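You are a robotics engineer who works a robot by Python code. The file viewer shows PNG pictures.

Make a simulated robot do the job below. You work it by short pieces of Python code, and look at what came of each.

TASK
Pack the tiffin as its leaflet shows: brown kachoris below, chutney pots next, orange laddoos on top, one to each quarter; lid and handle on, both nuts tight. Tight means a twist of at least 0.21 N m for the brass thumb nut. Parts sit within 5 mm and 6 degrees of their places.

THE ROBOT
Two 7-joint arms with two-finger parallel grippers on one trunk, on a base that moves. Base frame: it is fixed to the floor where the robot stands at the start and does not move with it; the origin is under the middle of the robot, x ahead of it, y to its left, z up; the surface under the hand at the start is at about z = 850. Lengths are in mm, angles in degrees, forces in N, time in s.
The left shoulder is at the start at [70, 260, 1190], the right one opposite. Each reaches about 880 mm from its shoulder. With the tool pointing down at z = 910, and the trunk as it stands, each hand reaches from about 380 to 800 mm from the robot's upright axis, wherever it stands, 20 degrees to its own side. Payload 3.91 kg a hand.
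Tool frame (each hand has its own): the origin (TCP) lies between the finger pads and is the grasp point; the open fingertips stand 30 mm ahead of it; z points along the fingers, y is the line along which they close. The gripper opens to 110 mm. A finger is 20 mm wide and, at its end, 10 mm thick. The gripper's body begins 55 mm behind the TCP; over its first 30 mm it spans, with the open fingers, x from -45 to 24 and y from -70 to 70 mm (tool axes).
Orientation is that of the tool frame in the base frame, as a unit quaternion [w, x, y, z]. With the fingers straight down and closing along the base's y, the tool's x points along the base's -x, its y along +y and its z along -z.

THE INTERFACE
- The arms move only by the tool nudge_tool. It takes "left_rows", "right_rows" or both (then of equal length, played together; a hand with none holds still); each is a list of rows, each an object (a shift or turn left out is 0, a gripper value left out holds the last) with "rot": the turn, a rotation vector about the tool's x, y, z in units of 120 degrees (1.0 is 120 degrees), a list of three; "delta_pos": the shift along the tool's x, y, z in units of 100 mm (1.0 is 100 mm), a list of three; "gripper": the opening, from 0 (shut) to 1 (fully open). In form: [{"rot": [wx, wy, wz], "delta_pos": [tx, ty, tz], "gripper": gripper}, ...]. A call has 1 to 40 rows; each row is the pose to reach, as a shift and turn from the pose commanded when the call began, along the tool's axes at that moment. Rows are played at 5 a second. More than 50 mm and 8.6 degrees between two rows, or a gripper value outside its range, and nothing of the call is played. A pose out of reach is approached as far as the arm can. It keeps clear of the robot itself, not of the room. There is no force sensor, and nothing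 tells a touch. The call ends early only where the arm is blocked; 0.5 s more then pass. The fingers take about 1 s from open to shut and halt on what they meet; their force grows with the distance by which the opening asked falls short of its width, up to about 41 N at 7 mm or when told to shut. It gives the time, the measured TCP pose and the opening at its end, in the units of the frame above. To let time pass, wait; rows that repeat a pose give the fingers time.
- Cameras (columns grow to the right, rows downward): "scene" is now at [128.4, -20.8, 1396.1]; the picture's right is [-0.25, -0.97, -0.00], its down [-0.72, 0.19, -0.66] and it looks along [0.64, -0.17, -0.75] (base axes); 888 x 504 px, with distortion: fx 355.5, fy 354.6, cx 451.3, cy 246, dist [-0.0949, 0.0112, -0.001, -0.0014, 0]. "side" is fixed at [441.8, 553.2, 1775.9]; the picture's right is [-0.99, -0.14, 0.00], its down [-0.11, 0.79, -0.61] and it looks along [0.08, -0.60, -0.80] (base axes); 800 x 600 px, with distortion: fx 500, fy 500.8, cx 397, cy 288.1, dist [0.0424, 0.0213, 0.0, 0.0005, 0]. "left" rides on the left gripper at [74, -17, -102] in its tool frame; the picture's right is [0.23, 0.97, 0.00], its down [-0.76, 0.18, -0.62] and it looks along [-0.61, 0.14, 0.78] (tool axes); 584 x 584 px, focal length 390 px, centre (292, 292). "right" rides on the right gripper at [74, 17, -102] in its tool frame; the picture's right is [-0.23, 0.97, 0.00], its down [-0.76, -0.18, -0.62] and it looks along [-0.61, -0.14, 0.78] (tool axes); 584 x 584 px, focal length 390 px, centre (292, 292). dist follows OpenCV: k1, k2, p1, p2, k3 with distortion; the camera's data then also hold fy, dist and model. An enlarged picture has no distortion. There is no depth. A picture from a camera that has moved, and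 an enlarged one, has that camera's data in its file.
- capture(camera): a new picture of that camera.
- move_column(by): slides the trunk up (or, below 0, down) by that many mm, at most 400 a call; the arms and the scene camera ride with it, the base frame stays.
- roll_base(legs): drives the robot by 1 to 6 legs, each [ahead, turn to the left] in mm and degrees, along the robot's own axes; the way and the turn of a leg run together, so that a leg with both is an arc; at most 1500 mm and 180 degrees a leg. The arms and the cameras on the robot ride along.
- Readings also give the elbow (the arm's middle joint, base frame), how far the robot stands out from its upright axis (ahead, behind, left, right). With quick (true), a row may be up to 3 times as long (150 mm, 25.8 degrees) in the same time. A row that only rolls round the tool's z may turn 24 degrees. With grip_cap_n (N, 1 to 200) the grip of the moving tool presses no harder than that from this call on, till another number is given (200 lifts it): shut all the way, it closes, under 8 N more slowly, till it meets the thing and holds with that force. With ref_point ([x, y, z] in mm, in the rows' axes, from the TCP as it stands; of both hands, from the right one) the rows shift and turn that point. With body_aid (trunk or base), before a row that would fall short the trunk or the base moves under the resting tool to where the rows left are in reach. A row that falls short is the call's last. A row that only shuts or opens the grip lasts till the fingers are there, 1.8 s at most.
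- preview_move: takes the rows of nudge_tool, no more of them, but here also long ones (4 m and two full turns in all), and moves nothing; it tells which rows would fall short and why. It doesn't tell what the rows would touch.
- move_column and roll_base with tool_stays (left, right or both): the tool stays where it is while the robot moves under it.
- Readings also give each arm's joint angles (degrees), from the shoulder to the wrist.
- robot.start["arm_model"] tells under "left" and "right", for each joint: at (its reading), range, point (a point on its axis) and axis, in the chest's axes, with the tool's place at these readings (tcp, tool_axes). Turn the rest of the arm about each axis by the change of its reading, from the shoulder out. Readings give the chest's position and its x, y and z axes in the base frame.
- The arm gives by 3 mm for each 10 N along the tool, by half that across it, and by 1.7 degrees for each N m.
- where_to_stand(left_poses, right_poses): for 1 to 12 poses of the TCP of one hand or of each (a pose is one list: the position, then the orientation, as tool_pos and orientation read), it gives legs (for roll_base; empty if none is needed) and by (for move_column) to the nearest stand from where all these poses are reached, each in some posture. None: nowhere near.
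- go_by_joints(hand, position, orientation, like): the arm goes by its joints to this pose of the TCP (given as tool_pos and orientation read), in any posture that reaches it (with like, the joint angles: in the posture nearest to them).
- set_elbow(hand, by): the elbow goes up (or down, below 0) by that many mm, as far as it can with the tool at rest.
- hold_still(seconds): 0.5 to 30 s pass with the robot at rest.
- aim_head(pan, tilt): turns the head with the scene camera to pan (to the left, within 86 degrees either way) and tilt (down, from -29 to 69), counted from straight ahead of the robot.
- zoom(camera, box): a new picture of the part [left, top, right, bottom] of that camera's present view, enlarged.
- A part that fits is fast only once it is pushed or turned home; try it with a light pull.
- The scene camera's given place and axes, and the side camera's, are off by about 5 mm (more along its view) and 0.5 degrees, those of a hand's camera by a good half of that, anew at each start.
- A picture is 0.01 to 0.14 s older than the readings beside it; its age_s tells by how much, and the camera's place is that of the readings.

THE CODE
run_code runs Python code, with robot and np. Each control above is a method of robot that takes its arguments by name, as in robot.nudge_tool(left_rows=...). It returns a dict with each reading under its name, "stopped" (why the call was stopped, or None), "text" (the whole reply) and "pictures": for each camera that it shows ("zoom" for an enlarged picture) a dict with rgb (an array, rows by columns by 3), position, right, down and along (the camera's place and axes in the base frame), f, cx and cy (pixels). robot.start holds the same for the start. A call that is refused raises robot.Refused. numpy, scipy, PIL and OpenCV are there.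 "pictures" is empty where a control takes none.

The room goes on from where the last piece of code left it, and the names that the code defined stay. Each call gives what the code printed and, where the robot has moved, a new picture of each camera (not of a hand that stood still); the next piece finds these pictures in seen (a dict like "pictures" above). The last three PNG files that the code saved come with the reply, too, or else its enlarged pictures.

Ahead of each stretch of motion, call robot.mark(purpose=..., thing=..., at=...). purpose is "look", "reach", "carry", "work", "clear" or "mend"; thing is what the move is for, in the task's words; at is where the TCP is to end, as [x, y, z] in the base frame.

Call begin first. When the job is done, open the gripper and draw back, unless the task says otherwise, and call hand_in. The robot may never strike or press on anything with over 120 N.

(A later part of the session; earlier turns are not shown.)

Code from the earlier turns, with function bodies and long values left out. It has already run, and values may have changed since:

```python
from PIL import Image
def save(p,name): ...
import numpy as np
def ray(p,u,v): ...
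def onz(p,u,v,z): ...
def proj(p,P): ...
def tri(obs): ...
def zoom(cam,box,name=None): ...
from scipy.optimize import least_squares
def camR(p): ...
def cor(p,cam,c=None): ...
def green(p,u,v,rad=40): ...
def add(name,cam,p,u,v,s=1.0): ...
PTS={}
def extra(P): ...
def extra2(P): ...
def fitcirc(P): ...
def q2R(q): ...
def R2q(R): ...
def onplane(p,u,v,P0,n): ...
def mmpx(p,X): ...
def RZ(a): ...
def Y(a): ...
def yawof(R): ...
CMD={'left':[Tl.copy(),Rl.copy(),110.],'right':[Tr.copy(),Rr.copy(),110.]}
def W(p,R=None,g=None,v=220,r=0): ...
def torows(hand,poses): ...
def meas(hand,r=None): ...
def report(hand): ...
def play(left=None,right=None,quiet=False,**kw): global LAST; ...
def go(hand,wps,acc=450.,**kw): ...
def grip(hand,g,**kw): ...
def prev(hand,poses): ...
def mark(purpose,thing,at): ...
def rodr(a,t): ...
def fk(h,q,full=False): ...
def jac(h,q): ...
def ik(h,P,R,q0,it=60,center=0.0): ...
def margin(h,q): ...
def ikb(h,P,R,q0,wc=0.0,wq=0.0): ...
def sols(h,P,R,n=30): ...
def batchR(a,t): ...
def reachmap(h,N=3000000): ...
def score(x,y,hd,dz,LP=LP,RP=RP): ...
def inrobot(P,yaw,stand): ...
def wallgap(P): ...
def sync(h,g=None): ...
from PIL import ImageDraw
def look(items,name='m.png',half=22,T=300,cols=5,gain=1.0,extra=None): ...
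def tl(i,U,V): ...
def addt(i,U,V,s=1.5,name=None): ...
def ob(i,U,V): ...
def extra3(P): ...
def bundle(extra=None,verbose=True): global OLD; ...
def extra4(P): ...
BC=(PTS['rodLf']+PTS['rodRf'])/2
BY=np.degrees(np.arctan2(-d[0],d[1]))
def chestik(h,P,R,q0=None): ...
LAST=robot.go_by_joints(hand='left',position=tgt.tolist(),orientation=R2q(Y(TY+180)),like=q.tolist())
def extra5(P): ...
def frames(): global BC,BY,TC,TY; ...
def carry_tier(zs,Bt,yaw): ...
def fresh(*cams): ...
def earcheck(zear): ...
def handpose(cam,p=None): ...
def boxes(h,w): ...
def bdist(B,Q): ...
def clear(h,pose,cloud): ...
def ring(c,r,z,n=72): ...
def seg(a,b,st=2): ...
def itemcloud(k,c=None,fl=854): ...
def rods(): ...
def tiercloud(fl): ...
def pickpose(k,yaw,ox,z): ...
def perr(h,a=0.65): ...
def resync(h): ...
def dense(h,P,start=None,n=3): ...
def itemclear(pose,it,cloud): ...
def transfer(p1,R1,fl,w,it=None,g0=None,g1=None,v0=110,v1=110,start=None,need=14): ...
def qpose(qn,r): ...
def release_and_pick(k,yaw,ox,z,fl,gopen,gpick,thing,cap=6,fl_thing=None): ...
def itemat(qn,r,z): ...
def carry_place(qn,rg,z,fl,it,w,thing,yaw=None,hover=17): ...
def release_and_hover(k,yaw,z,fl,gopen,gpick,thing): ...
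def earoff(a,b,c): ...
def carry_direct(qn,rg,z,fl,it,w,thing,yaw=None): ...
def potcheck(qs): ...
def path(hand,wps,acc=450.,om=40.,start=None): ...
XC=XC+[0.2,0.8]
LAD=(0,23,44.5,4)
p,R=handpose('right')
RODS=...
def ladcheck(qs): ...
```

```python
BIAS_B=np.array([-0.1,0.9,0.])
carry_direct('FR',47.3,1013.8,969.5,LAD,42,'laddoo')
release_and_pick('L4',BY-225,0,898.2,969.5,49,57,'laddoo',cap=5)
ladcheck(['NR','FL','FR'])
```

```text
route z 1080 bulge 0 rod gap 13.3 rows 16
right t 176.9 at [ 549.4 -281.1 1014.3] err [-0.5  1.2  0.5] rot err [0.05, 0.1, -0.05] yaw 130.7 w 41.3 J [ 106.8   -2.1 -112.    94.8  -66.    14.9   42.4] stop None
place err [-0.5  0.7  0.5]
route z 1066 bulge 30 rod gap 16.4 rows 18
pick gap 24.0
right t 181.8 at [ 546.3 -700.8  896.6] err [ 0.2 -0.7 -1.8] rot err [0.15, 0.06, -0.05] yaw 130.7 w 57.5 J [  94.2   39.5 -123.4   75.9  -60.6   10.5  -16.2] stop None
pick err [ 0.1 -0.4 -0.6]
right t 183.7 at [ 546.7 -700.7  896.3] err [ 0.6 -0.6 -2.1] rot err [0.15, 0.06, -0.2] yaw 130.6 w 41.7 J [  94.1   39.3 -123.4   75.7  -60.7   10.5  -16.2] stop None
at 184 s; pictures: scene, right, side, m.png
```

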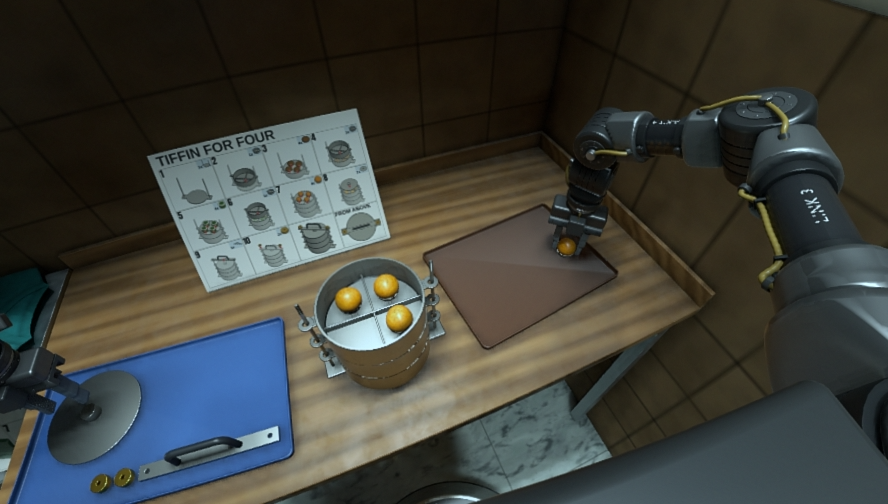

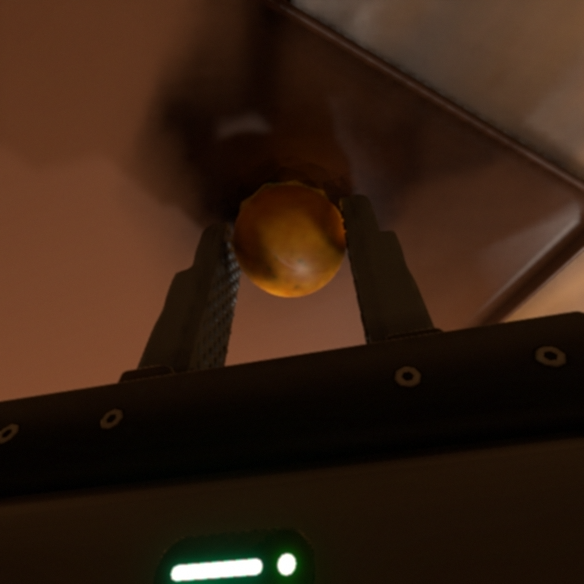

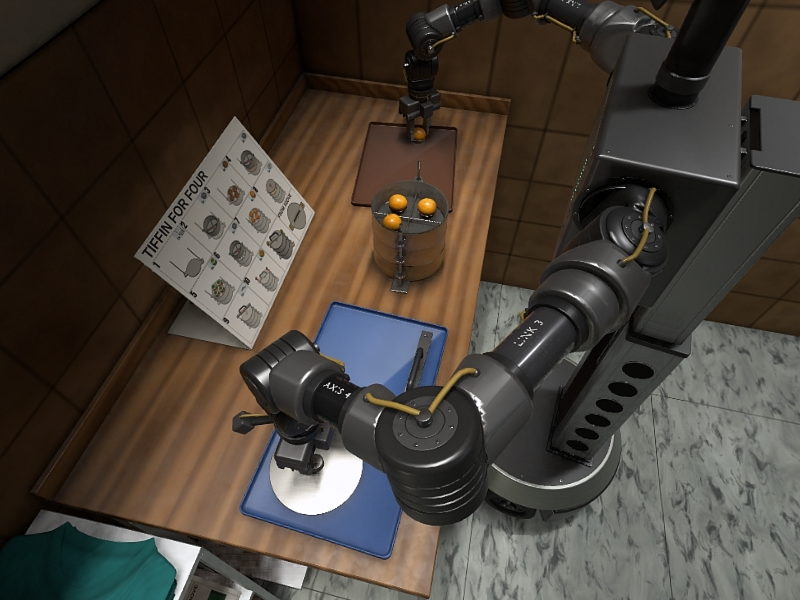

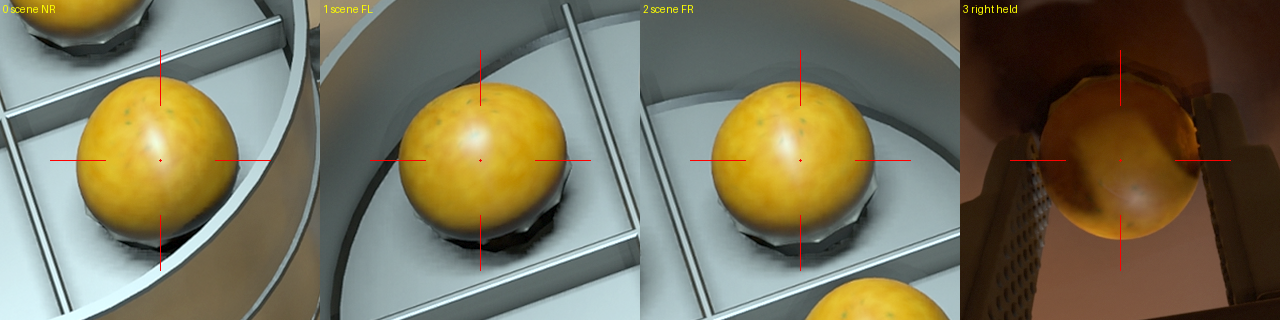

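```python
carry_direct('NL',47.8,1013.6,969.5,LAD,42,'laddoo')
p,R,_=CMD['right'];park=np.array([480,-590,1085.])
mark('clear','laddoo',park)
play(right=[(p,R,49.)],quiet=True)
P=path('right',[W(np.r_[p[:2],1112],R,49,v=130,r=35),W([478,-400,1112],r=60),W(park,g=80)])
print(min(clear('right',x,np.vstack([RODS,ring(BC,82,1017)])) for x in dense('right',P)[12:]))
play(right=P)
fresh()
look([('scene',q,itemat(q,47.4,989.5)) for q in ('FL','FR','NL','NR')]+[('side',q,itemat(q,47.4,989.5)) for q in ('FL','FR','NL','NR')],half=42,T=320,cols=4,gain=1.2)
Zt=zoom('scene',[280,240,470,400],'a.png');Zt2=zoom('side',[355,160,465,300],'b.png')
```

```text
route z 1080 bulge 60 rod gap 13.0 rows 23
right t 188.7 at [ 486.5 -208.9 1014.5] err [-1.3  1.4  0.9] rot err [0.15, 0.06, -0.05] yaw 130.7 w 41.7 J [ 106.3   -9.7 -106.6  102.3  -67.6   11.7   57.6] stop None
place err [-1.4  0.5  0.8]
20.057528649433404
right t 193.0 at [ 479.4 -589.6 1085.5] err [-0.6  0.4  0.5] rot err [0.41, 0.07, 0.06] yaw 130.8 w 79.9 J [ 121.7   41.8 -121.8  113.2  -71.7   17.7   13.3] stop None
at 193 s; pictures: scene, right, side, m.png, a.png, b.png
```

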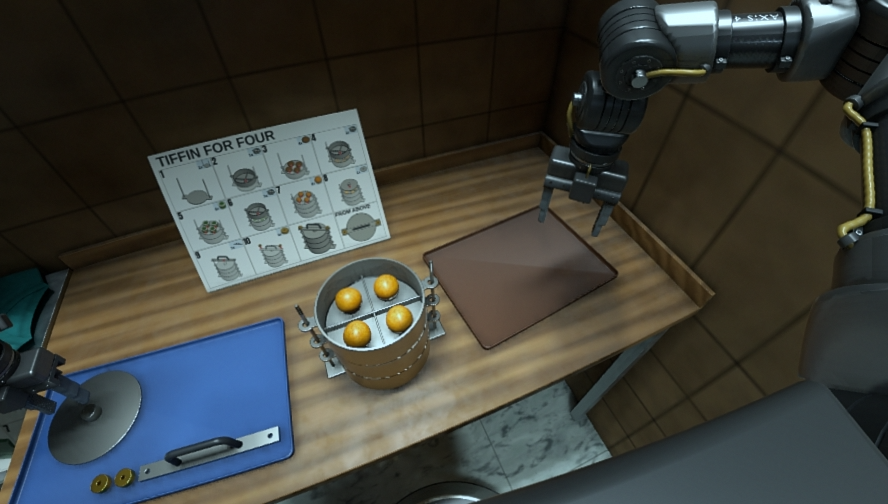

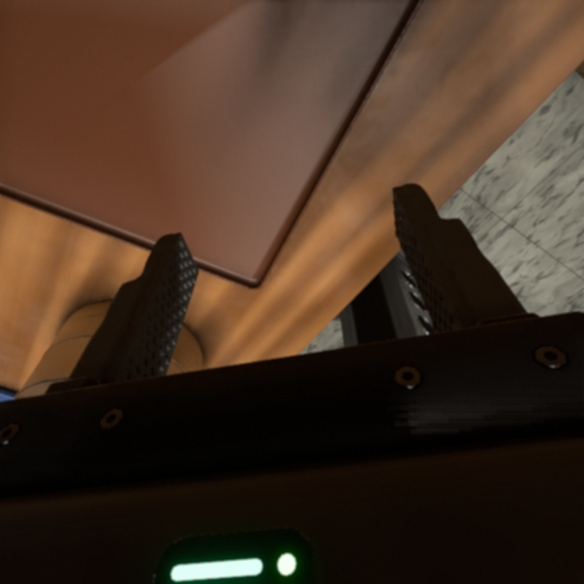

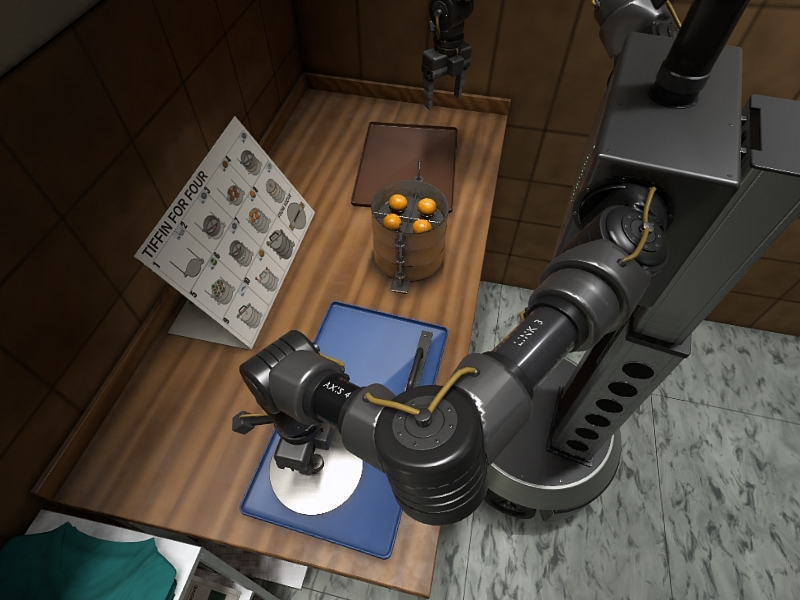

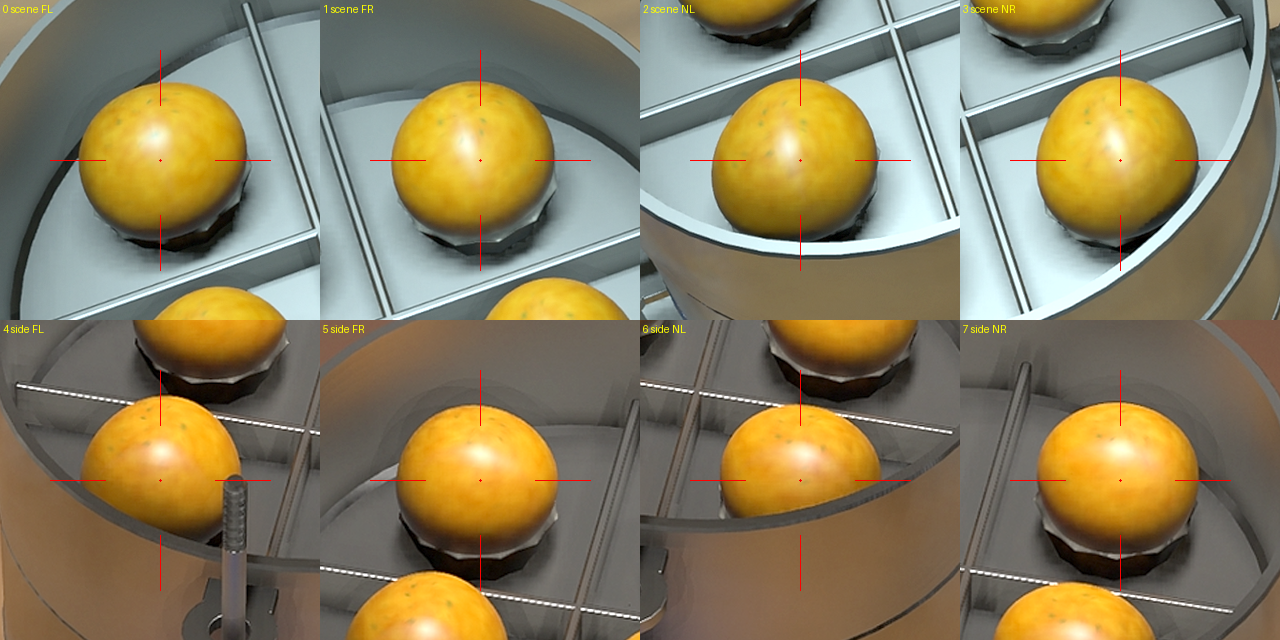

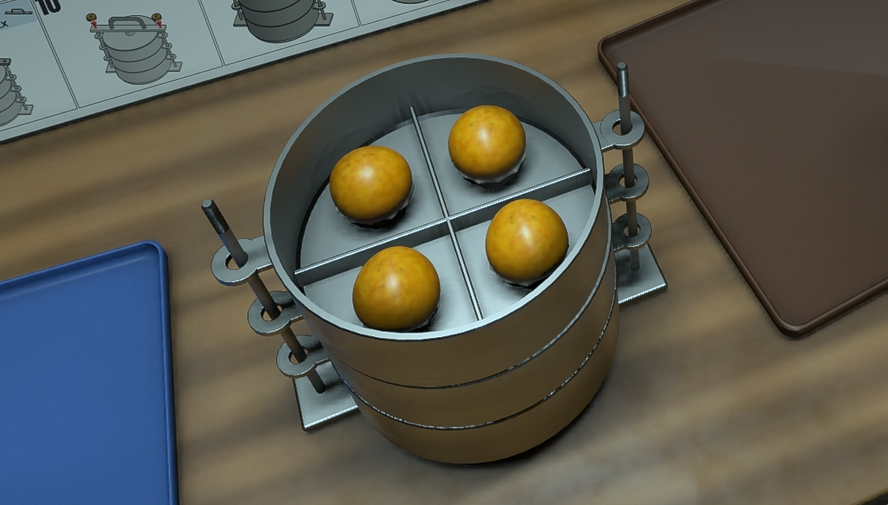

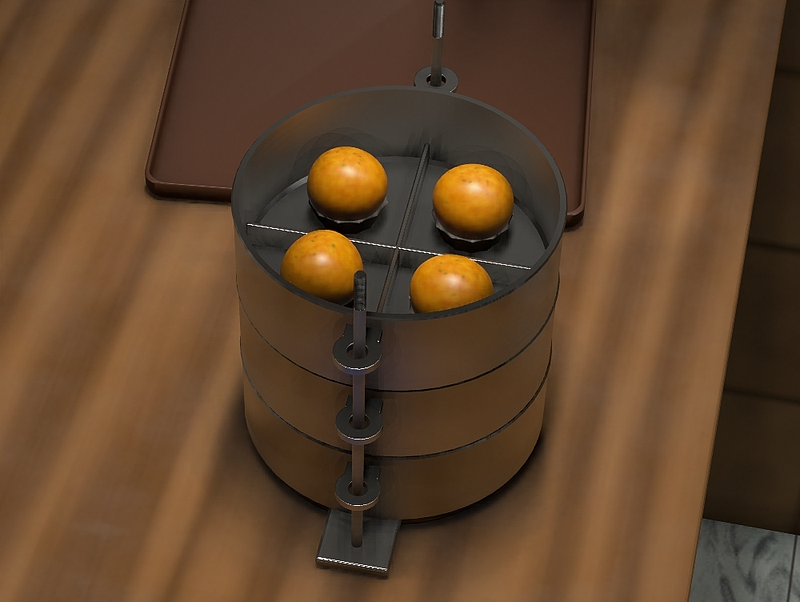

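```python
from scipy.ndimage import map_coordinates,gaussian_filter
def edgefit(pics,c0,r0,fixr=False,win=2.5,ang=None):
    """fit horizontal circle (x,y,z,r) to strongest edges near the guess"""
    x=np.r_[c0,r0].astype(float);a=np.radians(np.arange(0,360,4))
    for it in range(3):
        pts=[]
        for j,p in enumerate(pics):
            g=gaussian_filter(p['rgb'].astype(float),(0.8,0.8,0))
            for t in a:
                if ang and not ang[j](np.degrees(t)): continue
                rr=np.linspace(-win,win,41)/(1+it*.5);X=np.c_[x[0]+(x[3]+rr)*np.cos(t),x[1]+(x[3]+rr)*np.sin(t),np.full(41,x[2])];U=proj(p,X)
                if U.min()<2 or U[:,0].max()>g.shape[1]-3 or U[:,1].max()>g.shape[0]-3: continue
                v=np.stack([map_coordinates(g[...,k],[U[:,1],U[:,0]],order=1) for k in range(3)],1);d=np.linalg.norm(np.gradient(v,axis=0),axis=1);i=d.argmax()
                if 1<i<39 and d[i]>0.5: pts.append((j,ray(p,*U[i])))
        O=np.array([q[1][0] for q in pts]);Dd=np.array([q[1][1] for q in pts])
        def f(y):
            P=O+Dd*((y[2]-O[:,2])/Dd[:,2])[:,None];return np.r_[np.linalg.norm(P[:,:2]-y[:2],axis=1)-y[3],(y[3]-r0)*(30 if fixr else 0.01),(y[2]-c0[2])*.02]
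        s=least_squares(f,x,loss='cauchy',f_scale=.3);x=s.x
    return x,np.median(np.abs(s.fun[:-2])),len(pts)
x,e,n=edgefit([cor(Zt,'scene'),cor(Zt2,'side')],np.r_[XC,1017],84,win=2);print(x,x[:2]-BC[:2],e,n);RIM=x
ZL1=zoom('left',[110,0,500,390]);ZL2=zoom('scene',[30,350,170,480]);ZL3=zoom('side',[255,405,380,525])
x,e,n=edgefit([cor(ZL1,'left'),cor(ZL2,'scene'),cor(ZL3,'side')],np.r_[PTS['knob'][:2],860],83,win=3);print(x,e,n);LID=x
def overlay(p,pts,name,scale=1.5,gain=1.3):
    I=Image.fromarray(np.clip(p['rgb']*gain,0,255).astype(np.uint8));I=I.resize((int(I.width*scale),int(I.height*scale)),Image.BICUBIC);D=ImageDraw.Draw(I)
    for u in (proj(p,pts)+.5)*scale-.5: D.ellipse([u[0]-1,u[1]-1,u[0]+1,u[1]+1],fill=(255,0,0))
    I.save(name)
overlay(cor(Zt,'scene'),ring(RIM,RIM[3],RIM[2],40),'a.png')
overlay(cor(ZL2,'scene'),np.vstack([ring(LID,LID[3],LID[2],40),ring(PTS['knob'],14,874.7,16),ring(PTS['knob'],14,LID[2],16)]),'b.png',gain=1.8)
```

```text
[ 519.1 -245.2 1016.3   83.4] [-0.1  1.7] 0.38159532893385517 140
[622.  276.8 858.4  83.5] 0.22688430558464034 206
at 193 s; pictures: a.png, b.png
```

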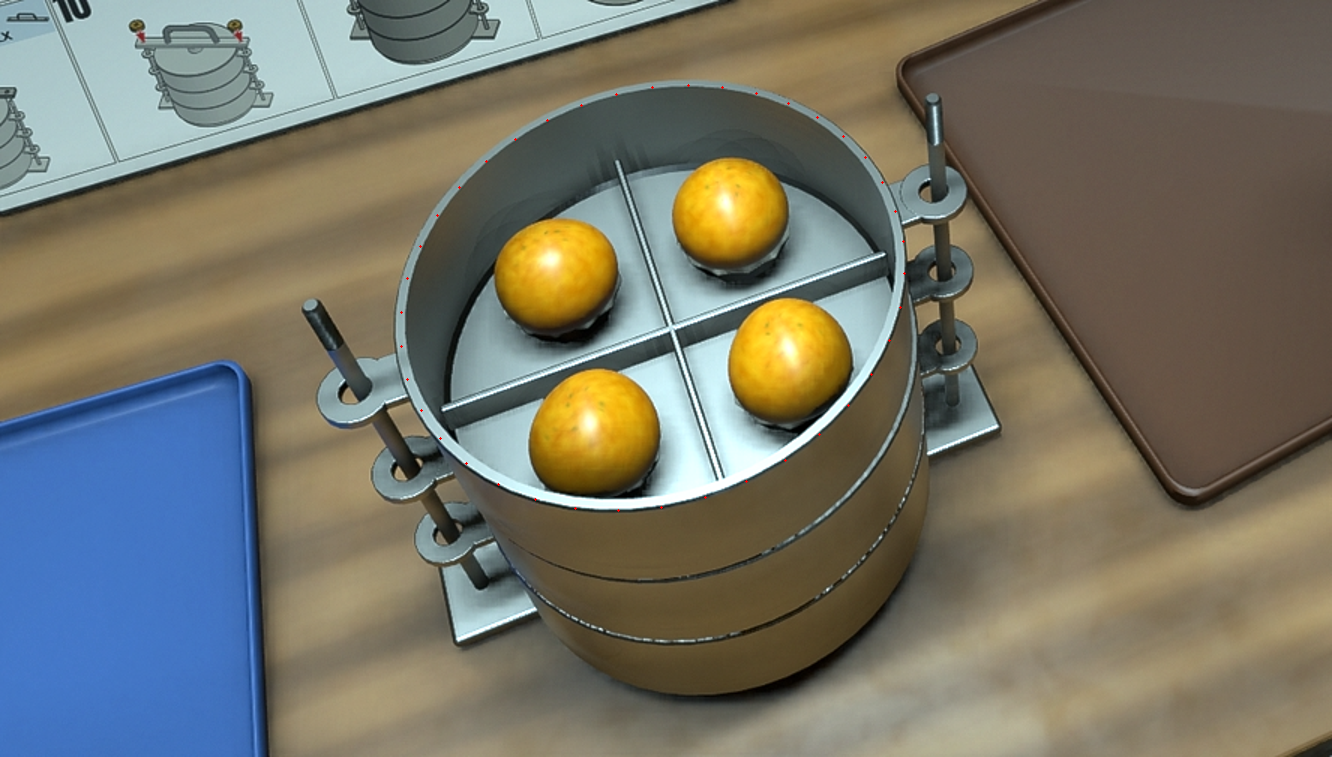

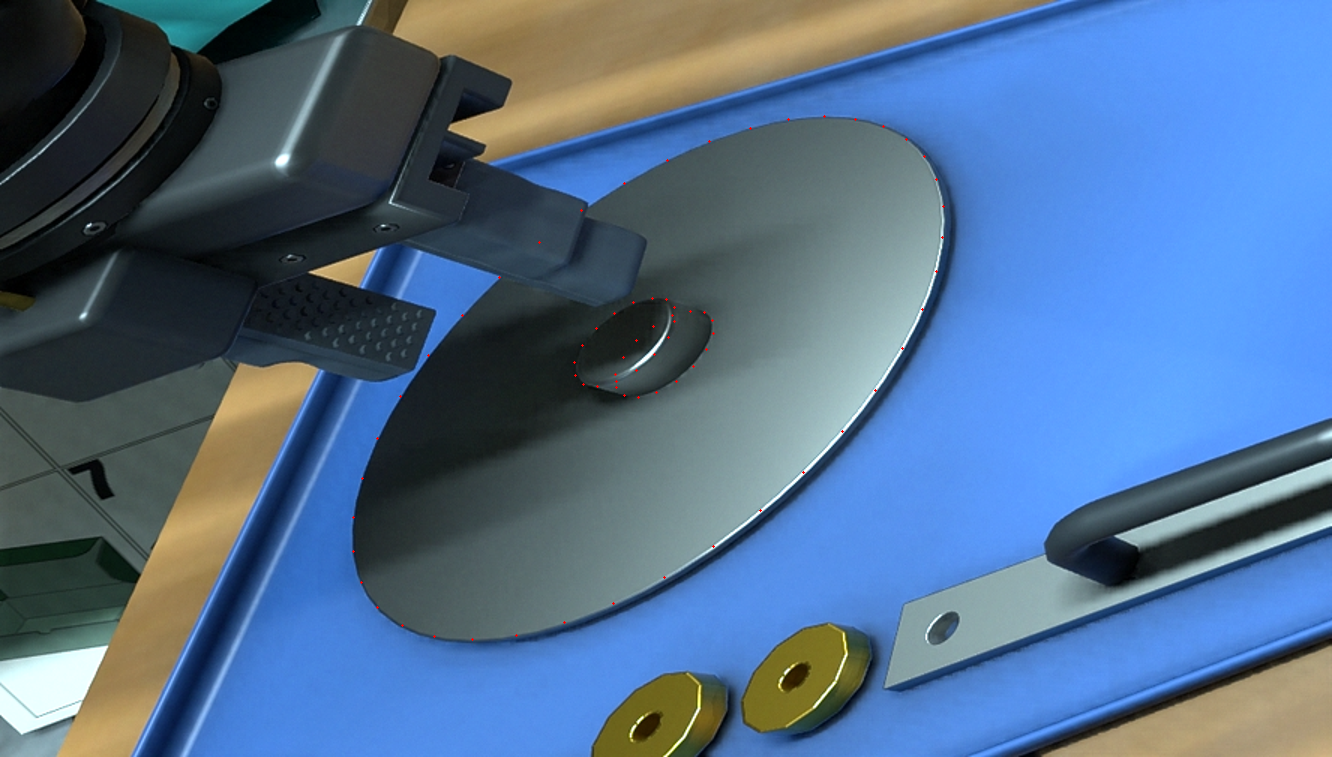

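```python
K=np.array([621.9,276.9])
mark('reach','lid',np.r_[K,892])
go('left',[W(np.r_[K,892.],v=90)])
grip('left',0,grip_cap_n=30)
assert 24<LAST['left_gripper_width']<30
D_=np.array([519.0,-246.5])
p=CMD['left'][0]
P=path('left',[W(np.r_[p[:2],925],v=100,r=20),W([575,30,1120],v=220,r=70),W(np.r_[D_,1120],v=210,r=18),W(np.r_[D_,1068],v=100),W(np.r_[D_,1052.7],v=25)],acc=350)
print(min(itemclear(x,(0,84,38,33),rods()) for x in dense('left',P)),len(P))
mark('carry','lid',np.r_[D_,1053])
play(left=P);print(perr('left',.5))
fresh()
Zt=zoom('scene',[280,240,470,400]);Zt2=zoom('side',[355,160,465,300])
overlay(cor(Zt,'scene'),ring(XC,83.5,1021,40),'a.png');overlay(cor(Zt2,'side'),ring(XC,83.5,1021,40),'b.png')
```

```text
left t 194.3 at [624.1 276.  892.4] err [ 2.2 -0.9  0.4] rot err [0.23, -0.01, -0.35] yaw 175.4 w 46.5 J [  98.5   70.7 -125.8   94.3  -62.1    0.5  -57.8] stop None
left t 195.8 at [624.2 276.7 893.9] err [ 2.3 -0.2  1.9] rot err [0.23, -0.01, -0.35] yaw 175.4 w 27.0 J [  98.6   70.9 -125.8   94.4  -62.2    0.6  -57.9] stop None
11.700140878825524 23
left t 200.7 at [ 517.8 -247.6 1056.5] err [-1.2 -1.1  3.8] rot err [0.0, 0.0, -0.0] yaw 175.8 w 27.0 J [ 114.6    2.7 -111.6  108.9  -63.1   16.8   25. ] stop None
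[-0.6  0.   4.5]
at 201 s; pictures: scene, left, side, a.png, b.png
```

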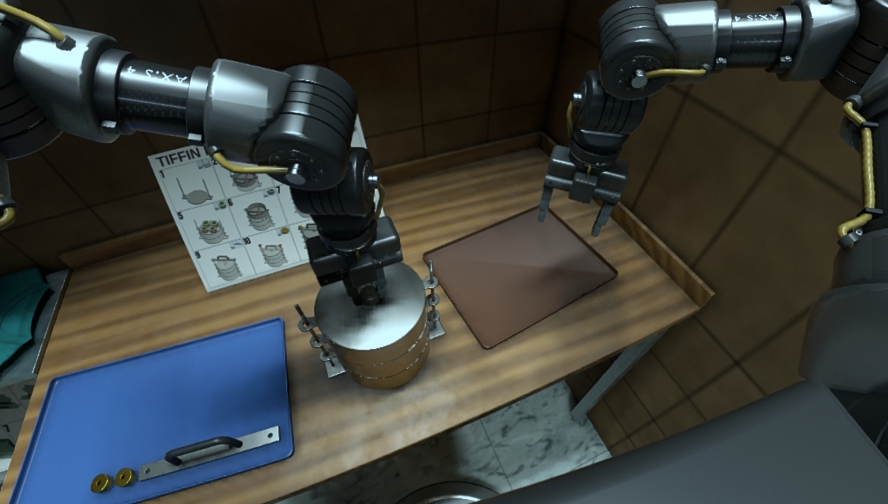

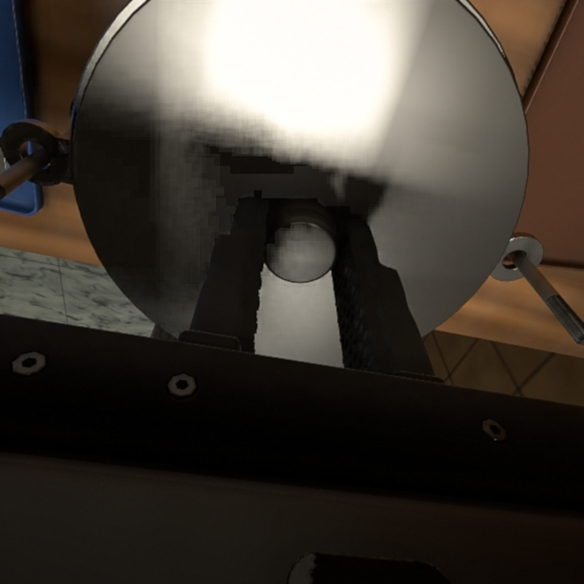

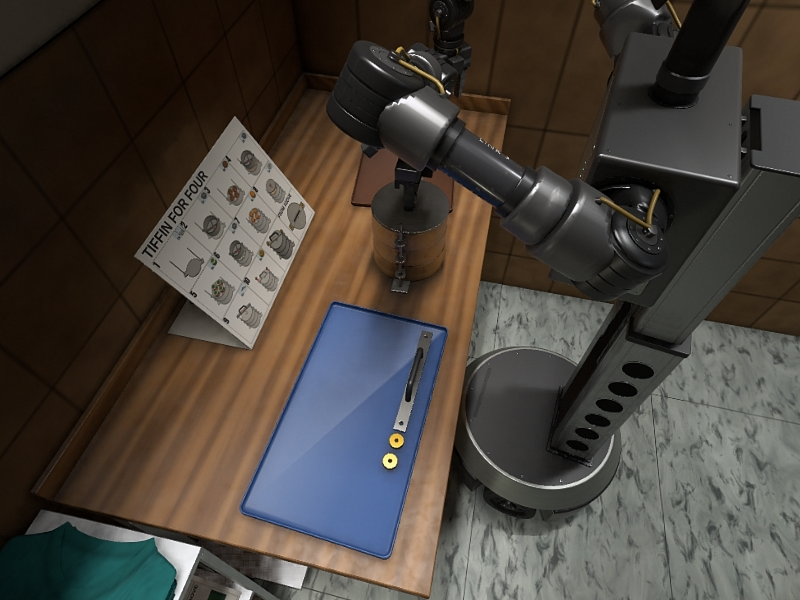

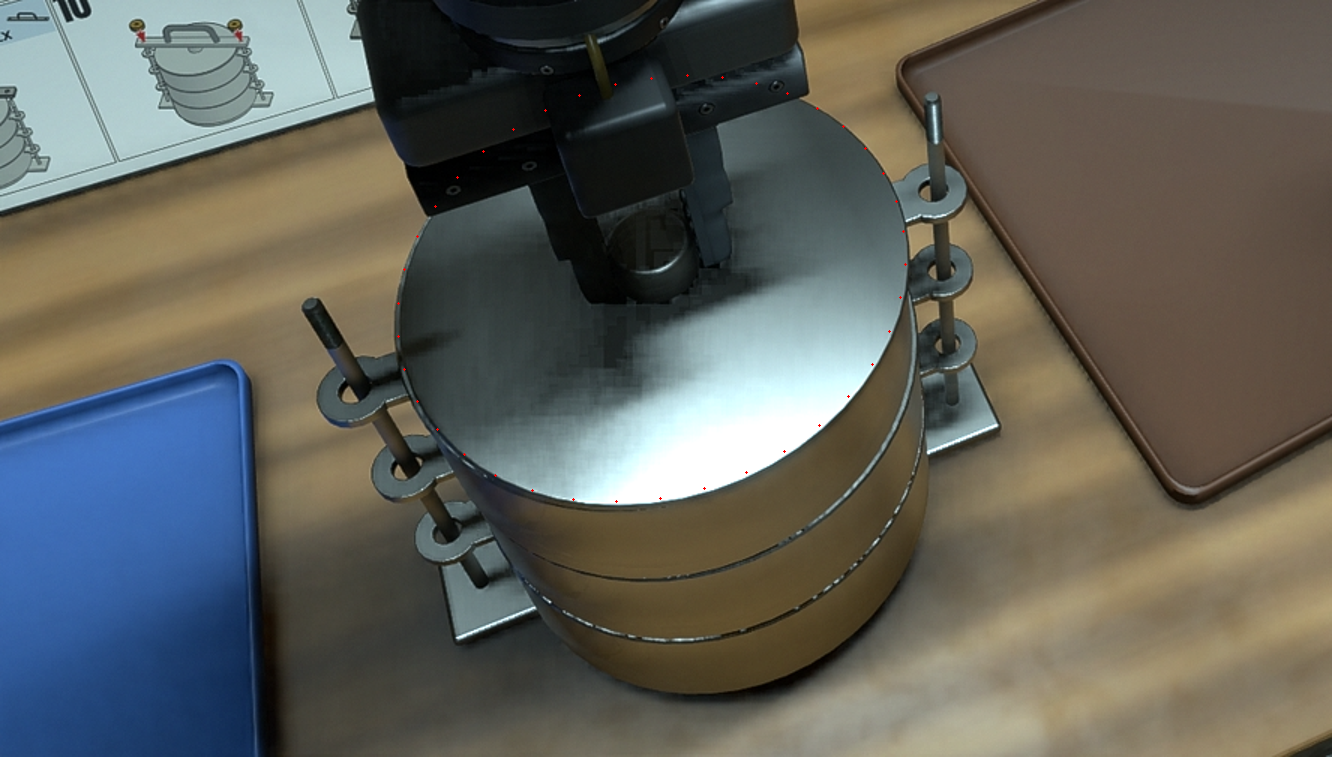

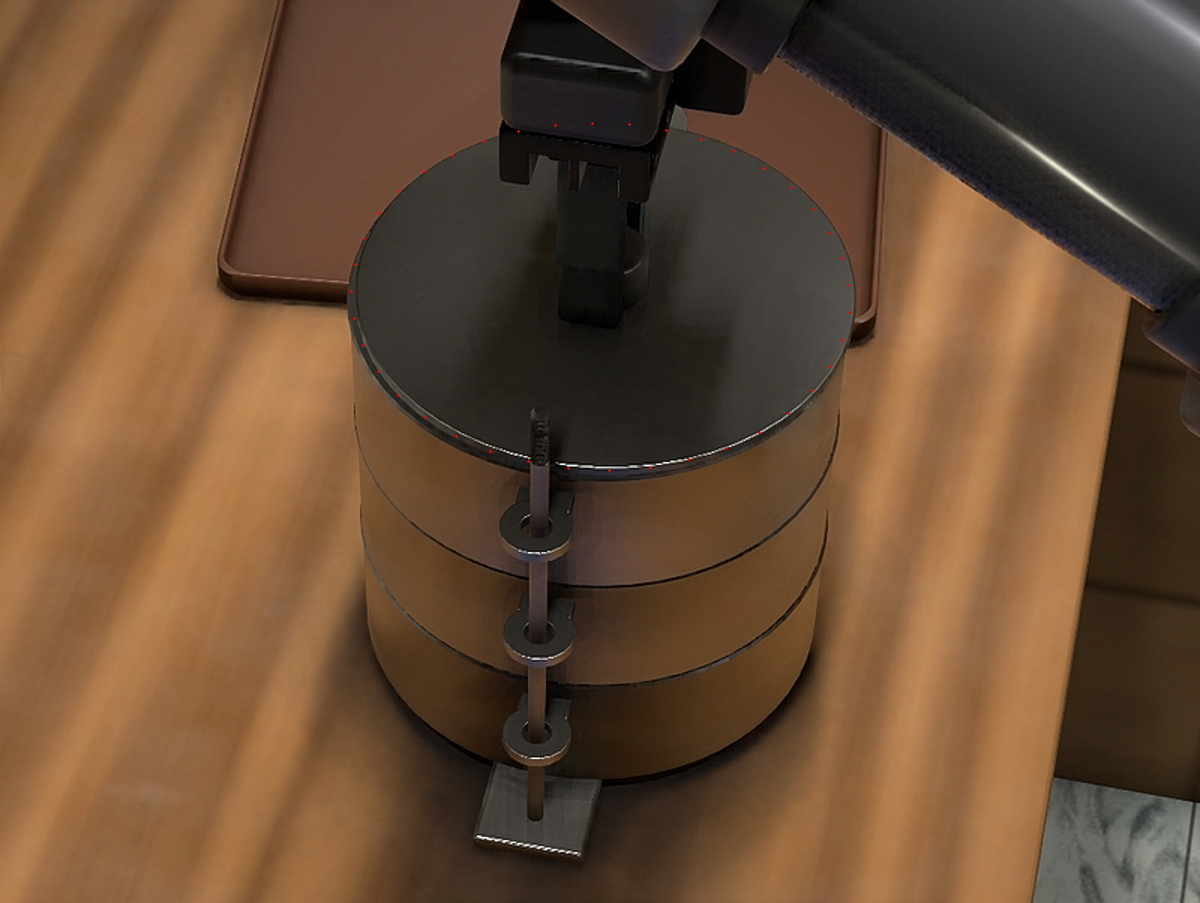

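```python
x,e,n=edgefit([cor(Zt,'scene'),cor(Zt2,'side')],np.r_[XC+[-1.8,-1],1021],83.5,fixr=True,win=1.5,ang=[lambda a:60<a<300,lambda a:not 235<a<300]);print(x,x[:2]-XC,e,n);LID2=x
it=[]
for a in (0,180,45,135,225): it.append(('side','a%d'%a,np.r_[XC+84*np.array([np.cos(np.radians(a)),np.sin(np.radians(a))]),1018]))
for a in (60,130,180,230,300): it.append(('scene','a%d'%a,np.r_[XC+84*np.array([np.cos(np.radians(a)),np.sin(np.radians(a))]),1018]))
look(it,half=12,gain=1.5,extra=np.vstack([ring(XC,84.3,1017,360)]))
```

```text
[ 517.3 -246.1 1022.4   83.5] [-1.7 -0.4] 0.17117357473739503 121
at 201 s; pictures: m.png
```

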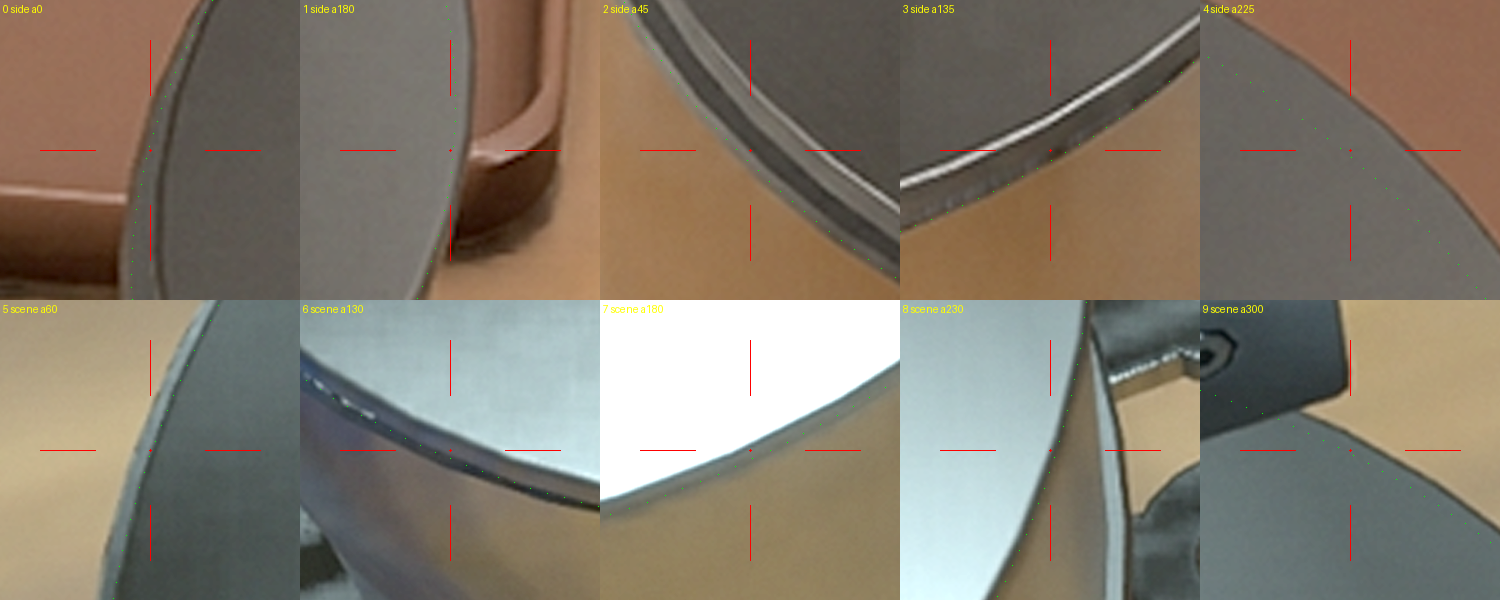

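```python
p=CMD['left'][0];D2=p[:2]+[1.8,0.6]
mark('work','lid',np.r_[D2,1052])
go('left',[W(np.r_[p[:2]+[.3,.1],1058.5],v=25,r=1),W(np.r_[D2,1058.5],v=15,r=1),W(np.r_[D2,1052],v=15)])
print(perr('left',.5));fresh()
Zt=zoom('scene',[280,240,470,400]);Zt2=zoom('side',[355,160,465,300])
x,e,n=edgefit([cor(Zt,'scene'),cor(Zt2,'side')],np.r_[XC,1021.5],83.5,fixr=True,win=1.5,ang=[lambda a:60<a<300,lambda a:not 235<a<300]);print(x,x[:2]-XC,e,n)
look(it,half=12,gain=1.5,extra=np.vstack([ring(XC,84.3,1017,360)]))
```

```text
left t 201.8 at [ 520.1 -246.9 1055.7] err [-0.7 -1.   3.7] rot err [0.11, -0.0, -0.0] yaw 175.8 w 27.0 J [ 114.5    2.8 -111.7  108.5  -63.2   16.9   24.4] stop None
[-0.9 -0.6  4.8]
[ 519.5 -245.9 1022.1   83.6] [ 0.6 -0.3] 0.19740262038511958 117
at 202 s; pictures: scene, side, m.png
```

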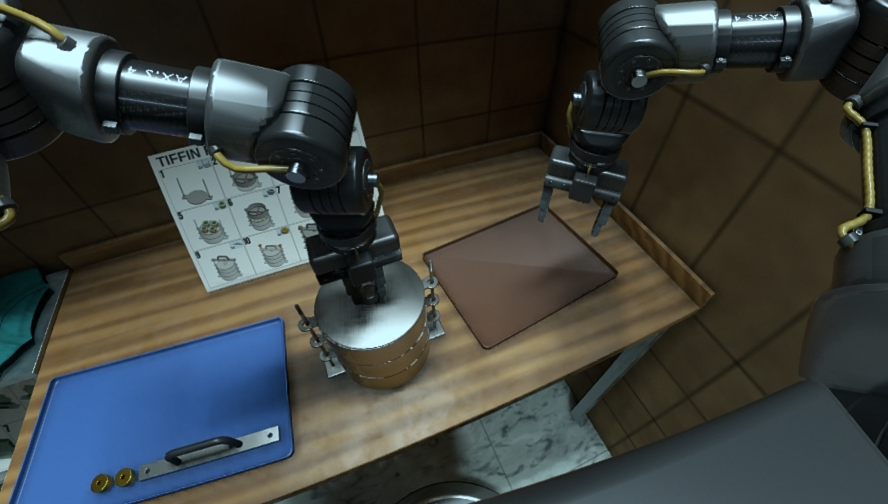

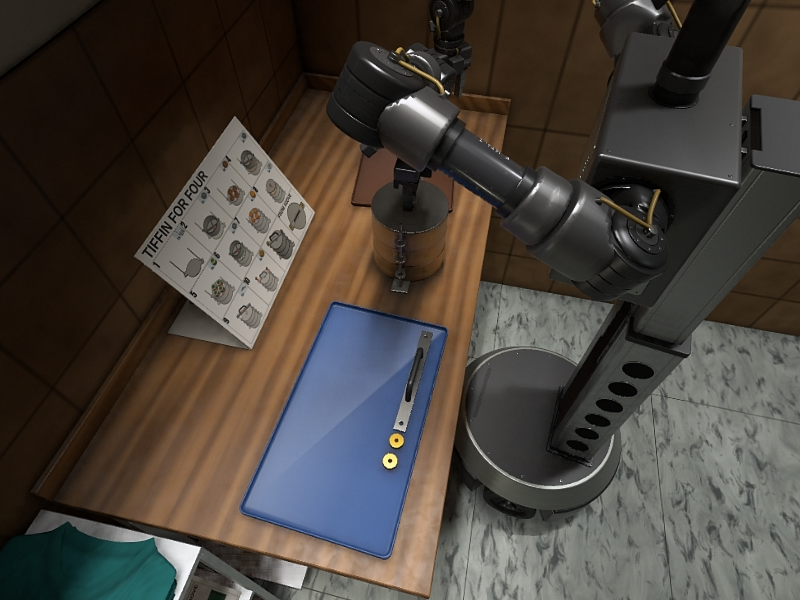

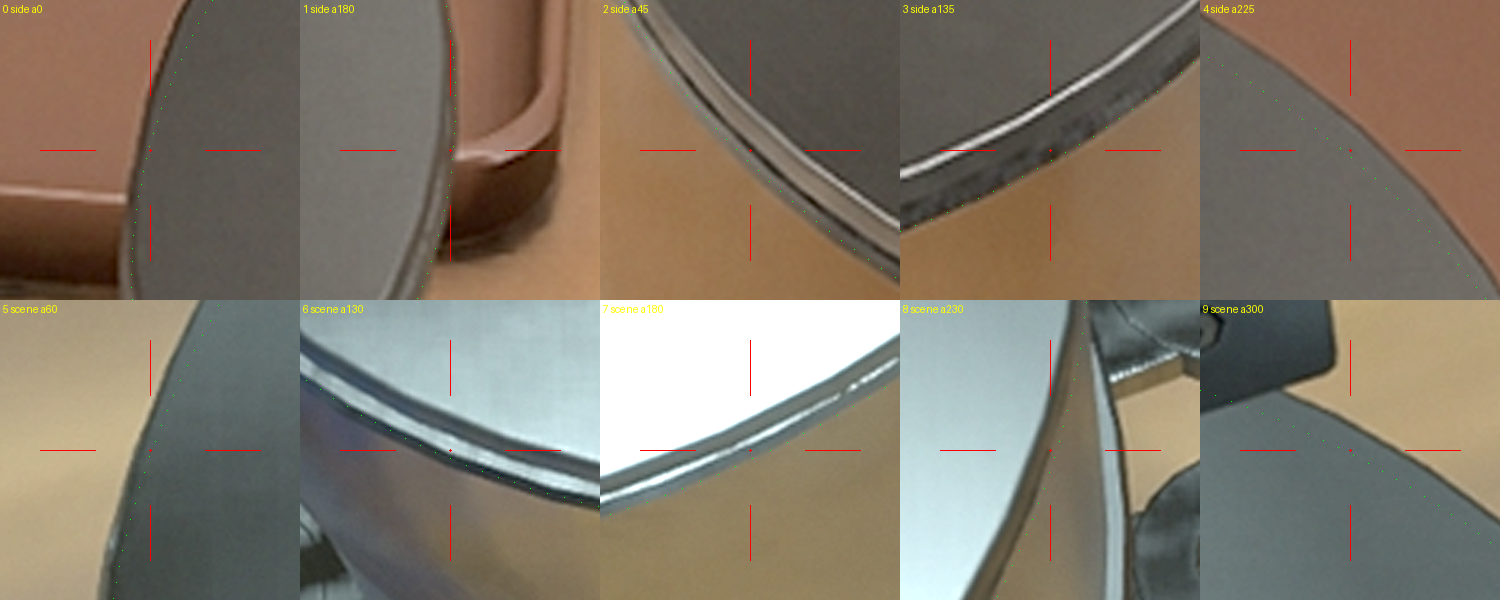

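```python
HC=(PTS['hL']+PTS['hR'])/2;d=PTS['hL']-PTS['hR'];HY=np.degrees(np.arctan2(-d[0],d[1]));print(HC,HY)
def hmodel(C,yw,h=30,a=42):
    u=RZ(yw)@[0,1,0];return np.vstack([seg(C+u*a+[0,0,h],C-u*a+[0,0,h],4),seg(C+u*a,C+u*a+[0,0,h],5),seg(C-u*a,C-u*a+[0,0,h],5),C+u*100,C-u*100])
ZH=zoom('scene',[130,410,290,495]);ZH2=zoom('side',[370,320,460,440])
overlay(cor(ZH,'scene'),hmodel(HC,HY),'a.png',gain=1.8);overlay(cor(ZH2,'side'),hmodel(HC,HY),'b.png',gain=1.8)
```

```text
[466.4  81.3 860.3] -7.919533276436347
at 202 s; pictures: a.png, b.png
```

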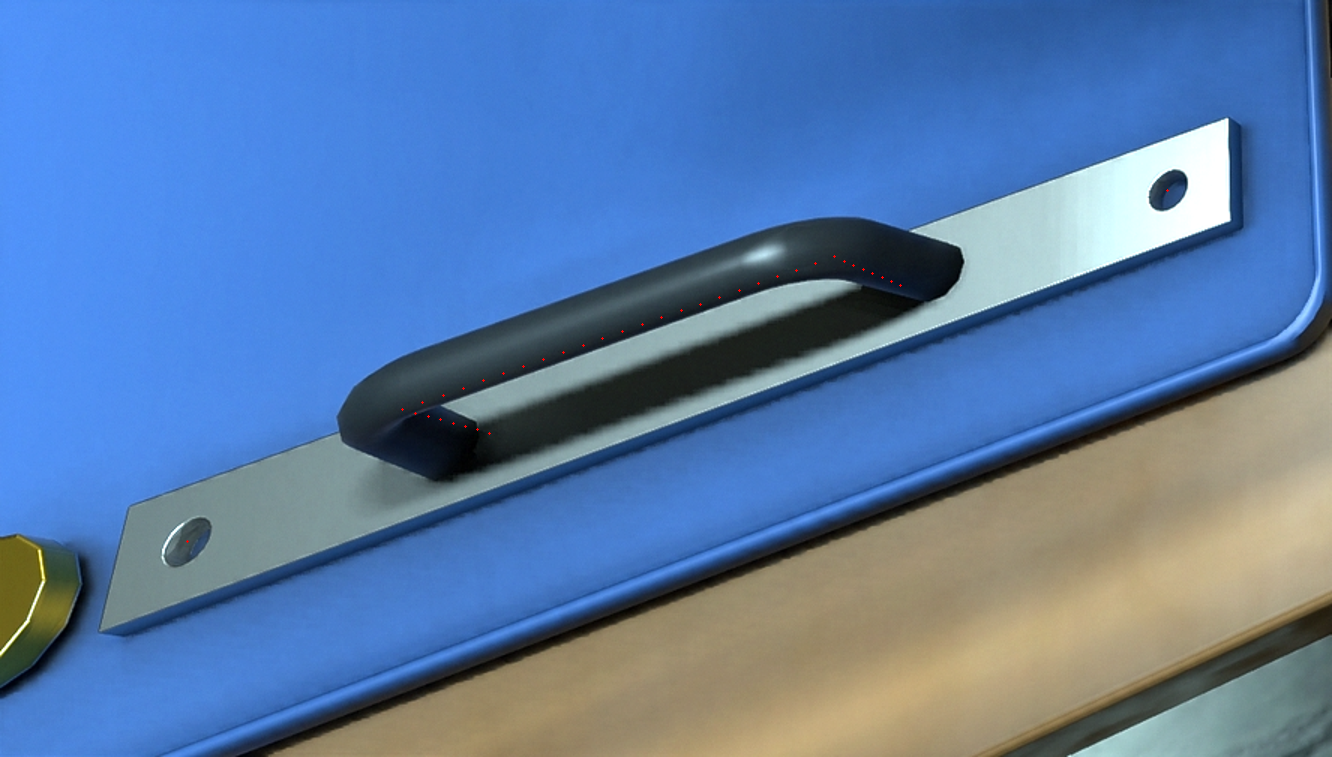

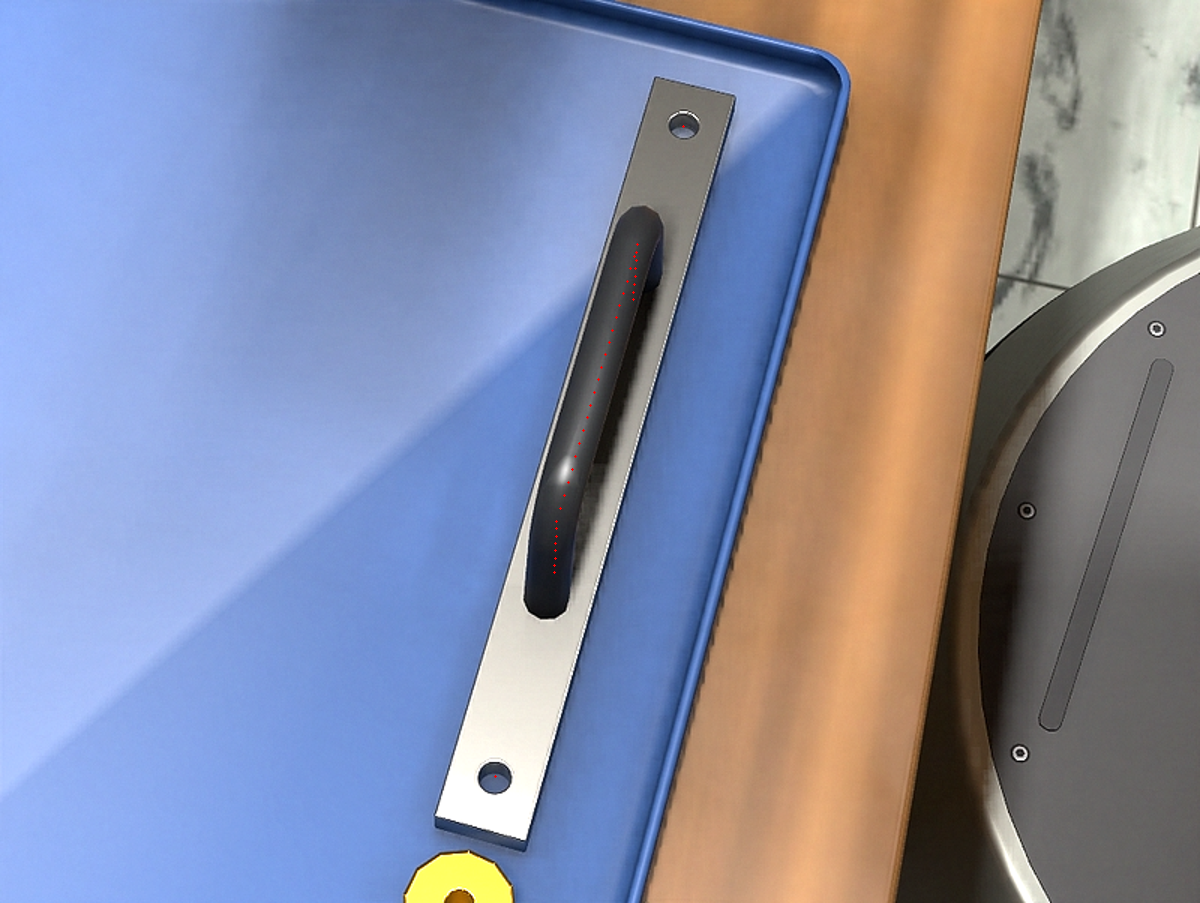

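```python
p,R,_=CMD['left'];HG=np.r_[HC[:2]-[0.6,0],912.]
P=[(p+[0,0,2],R,42.)]*2
P2=path('left',[W(np.r_[p[:2],1112],R,42,v=150,r=30),W(np.r_[p[:2]+[-15,170],1112],v=230,r=70),W(np.r_[HG[:2],960],Y(HY+270),34,v=230,r=30),W(HG,v=90)],start=P[-1])
print(min(clear('left',x,np.vstack([RODS,ring(BC,83,1022)])) for x in dense('left',P+P2)),len(P2))
prev('left',P+P2+[(np.r_[HG[:2],1140],Y(HY+270),0),(np.r_[BC[:2],1140],Y(BY+270),0),(np.r_[BC[:2],1095],Y(BY+270),0)])
mark('clear','lid',np.r_[p[:2],1112])
play(left=P[:1],quiet=True)
mark('reach','handle',HG)
play(left=P2);print(perr('left',.5))
grip('left',0,grip_cap_n=200)
```

```text
18.067845649984278 17
left hand would fall short: row 14, 15, 16, 20, 21 (row 14: joint 3, 4 at its end (1 is at the shoulder); short by 35.0 mm and 8.0 degrees; another posture of the arm reaches the last pose; with body_aid the robot looks for a place from which the rows are in reach)
left t 205.8 at [ 483.2   20.7 1019.3] err [ 17.4 -60.6 107.3] rot err [0.49, 1.19, -18.23] yaw -116.1 w 33.9 J [ 129.2   31.3 -146.6  143.8  -44.8   -2.1   81.8] stop None
[ 17.2 -59.9 108.1]
left t 206.8 at [ 482.9   21.2 1019.3] err [ 17.1 -60.1 107.3] rot err [0.57, 1.1, -18.23] yaw -116.1 w 0.2 J [ 129.2   31.4 -146.5  143.9  -44.9   -2.2   81.9] stop None
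at 207 s; pictures: scene, left, side
```

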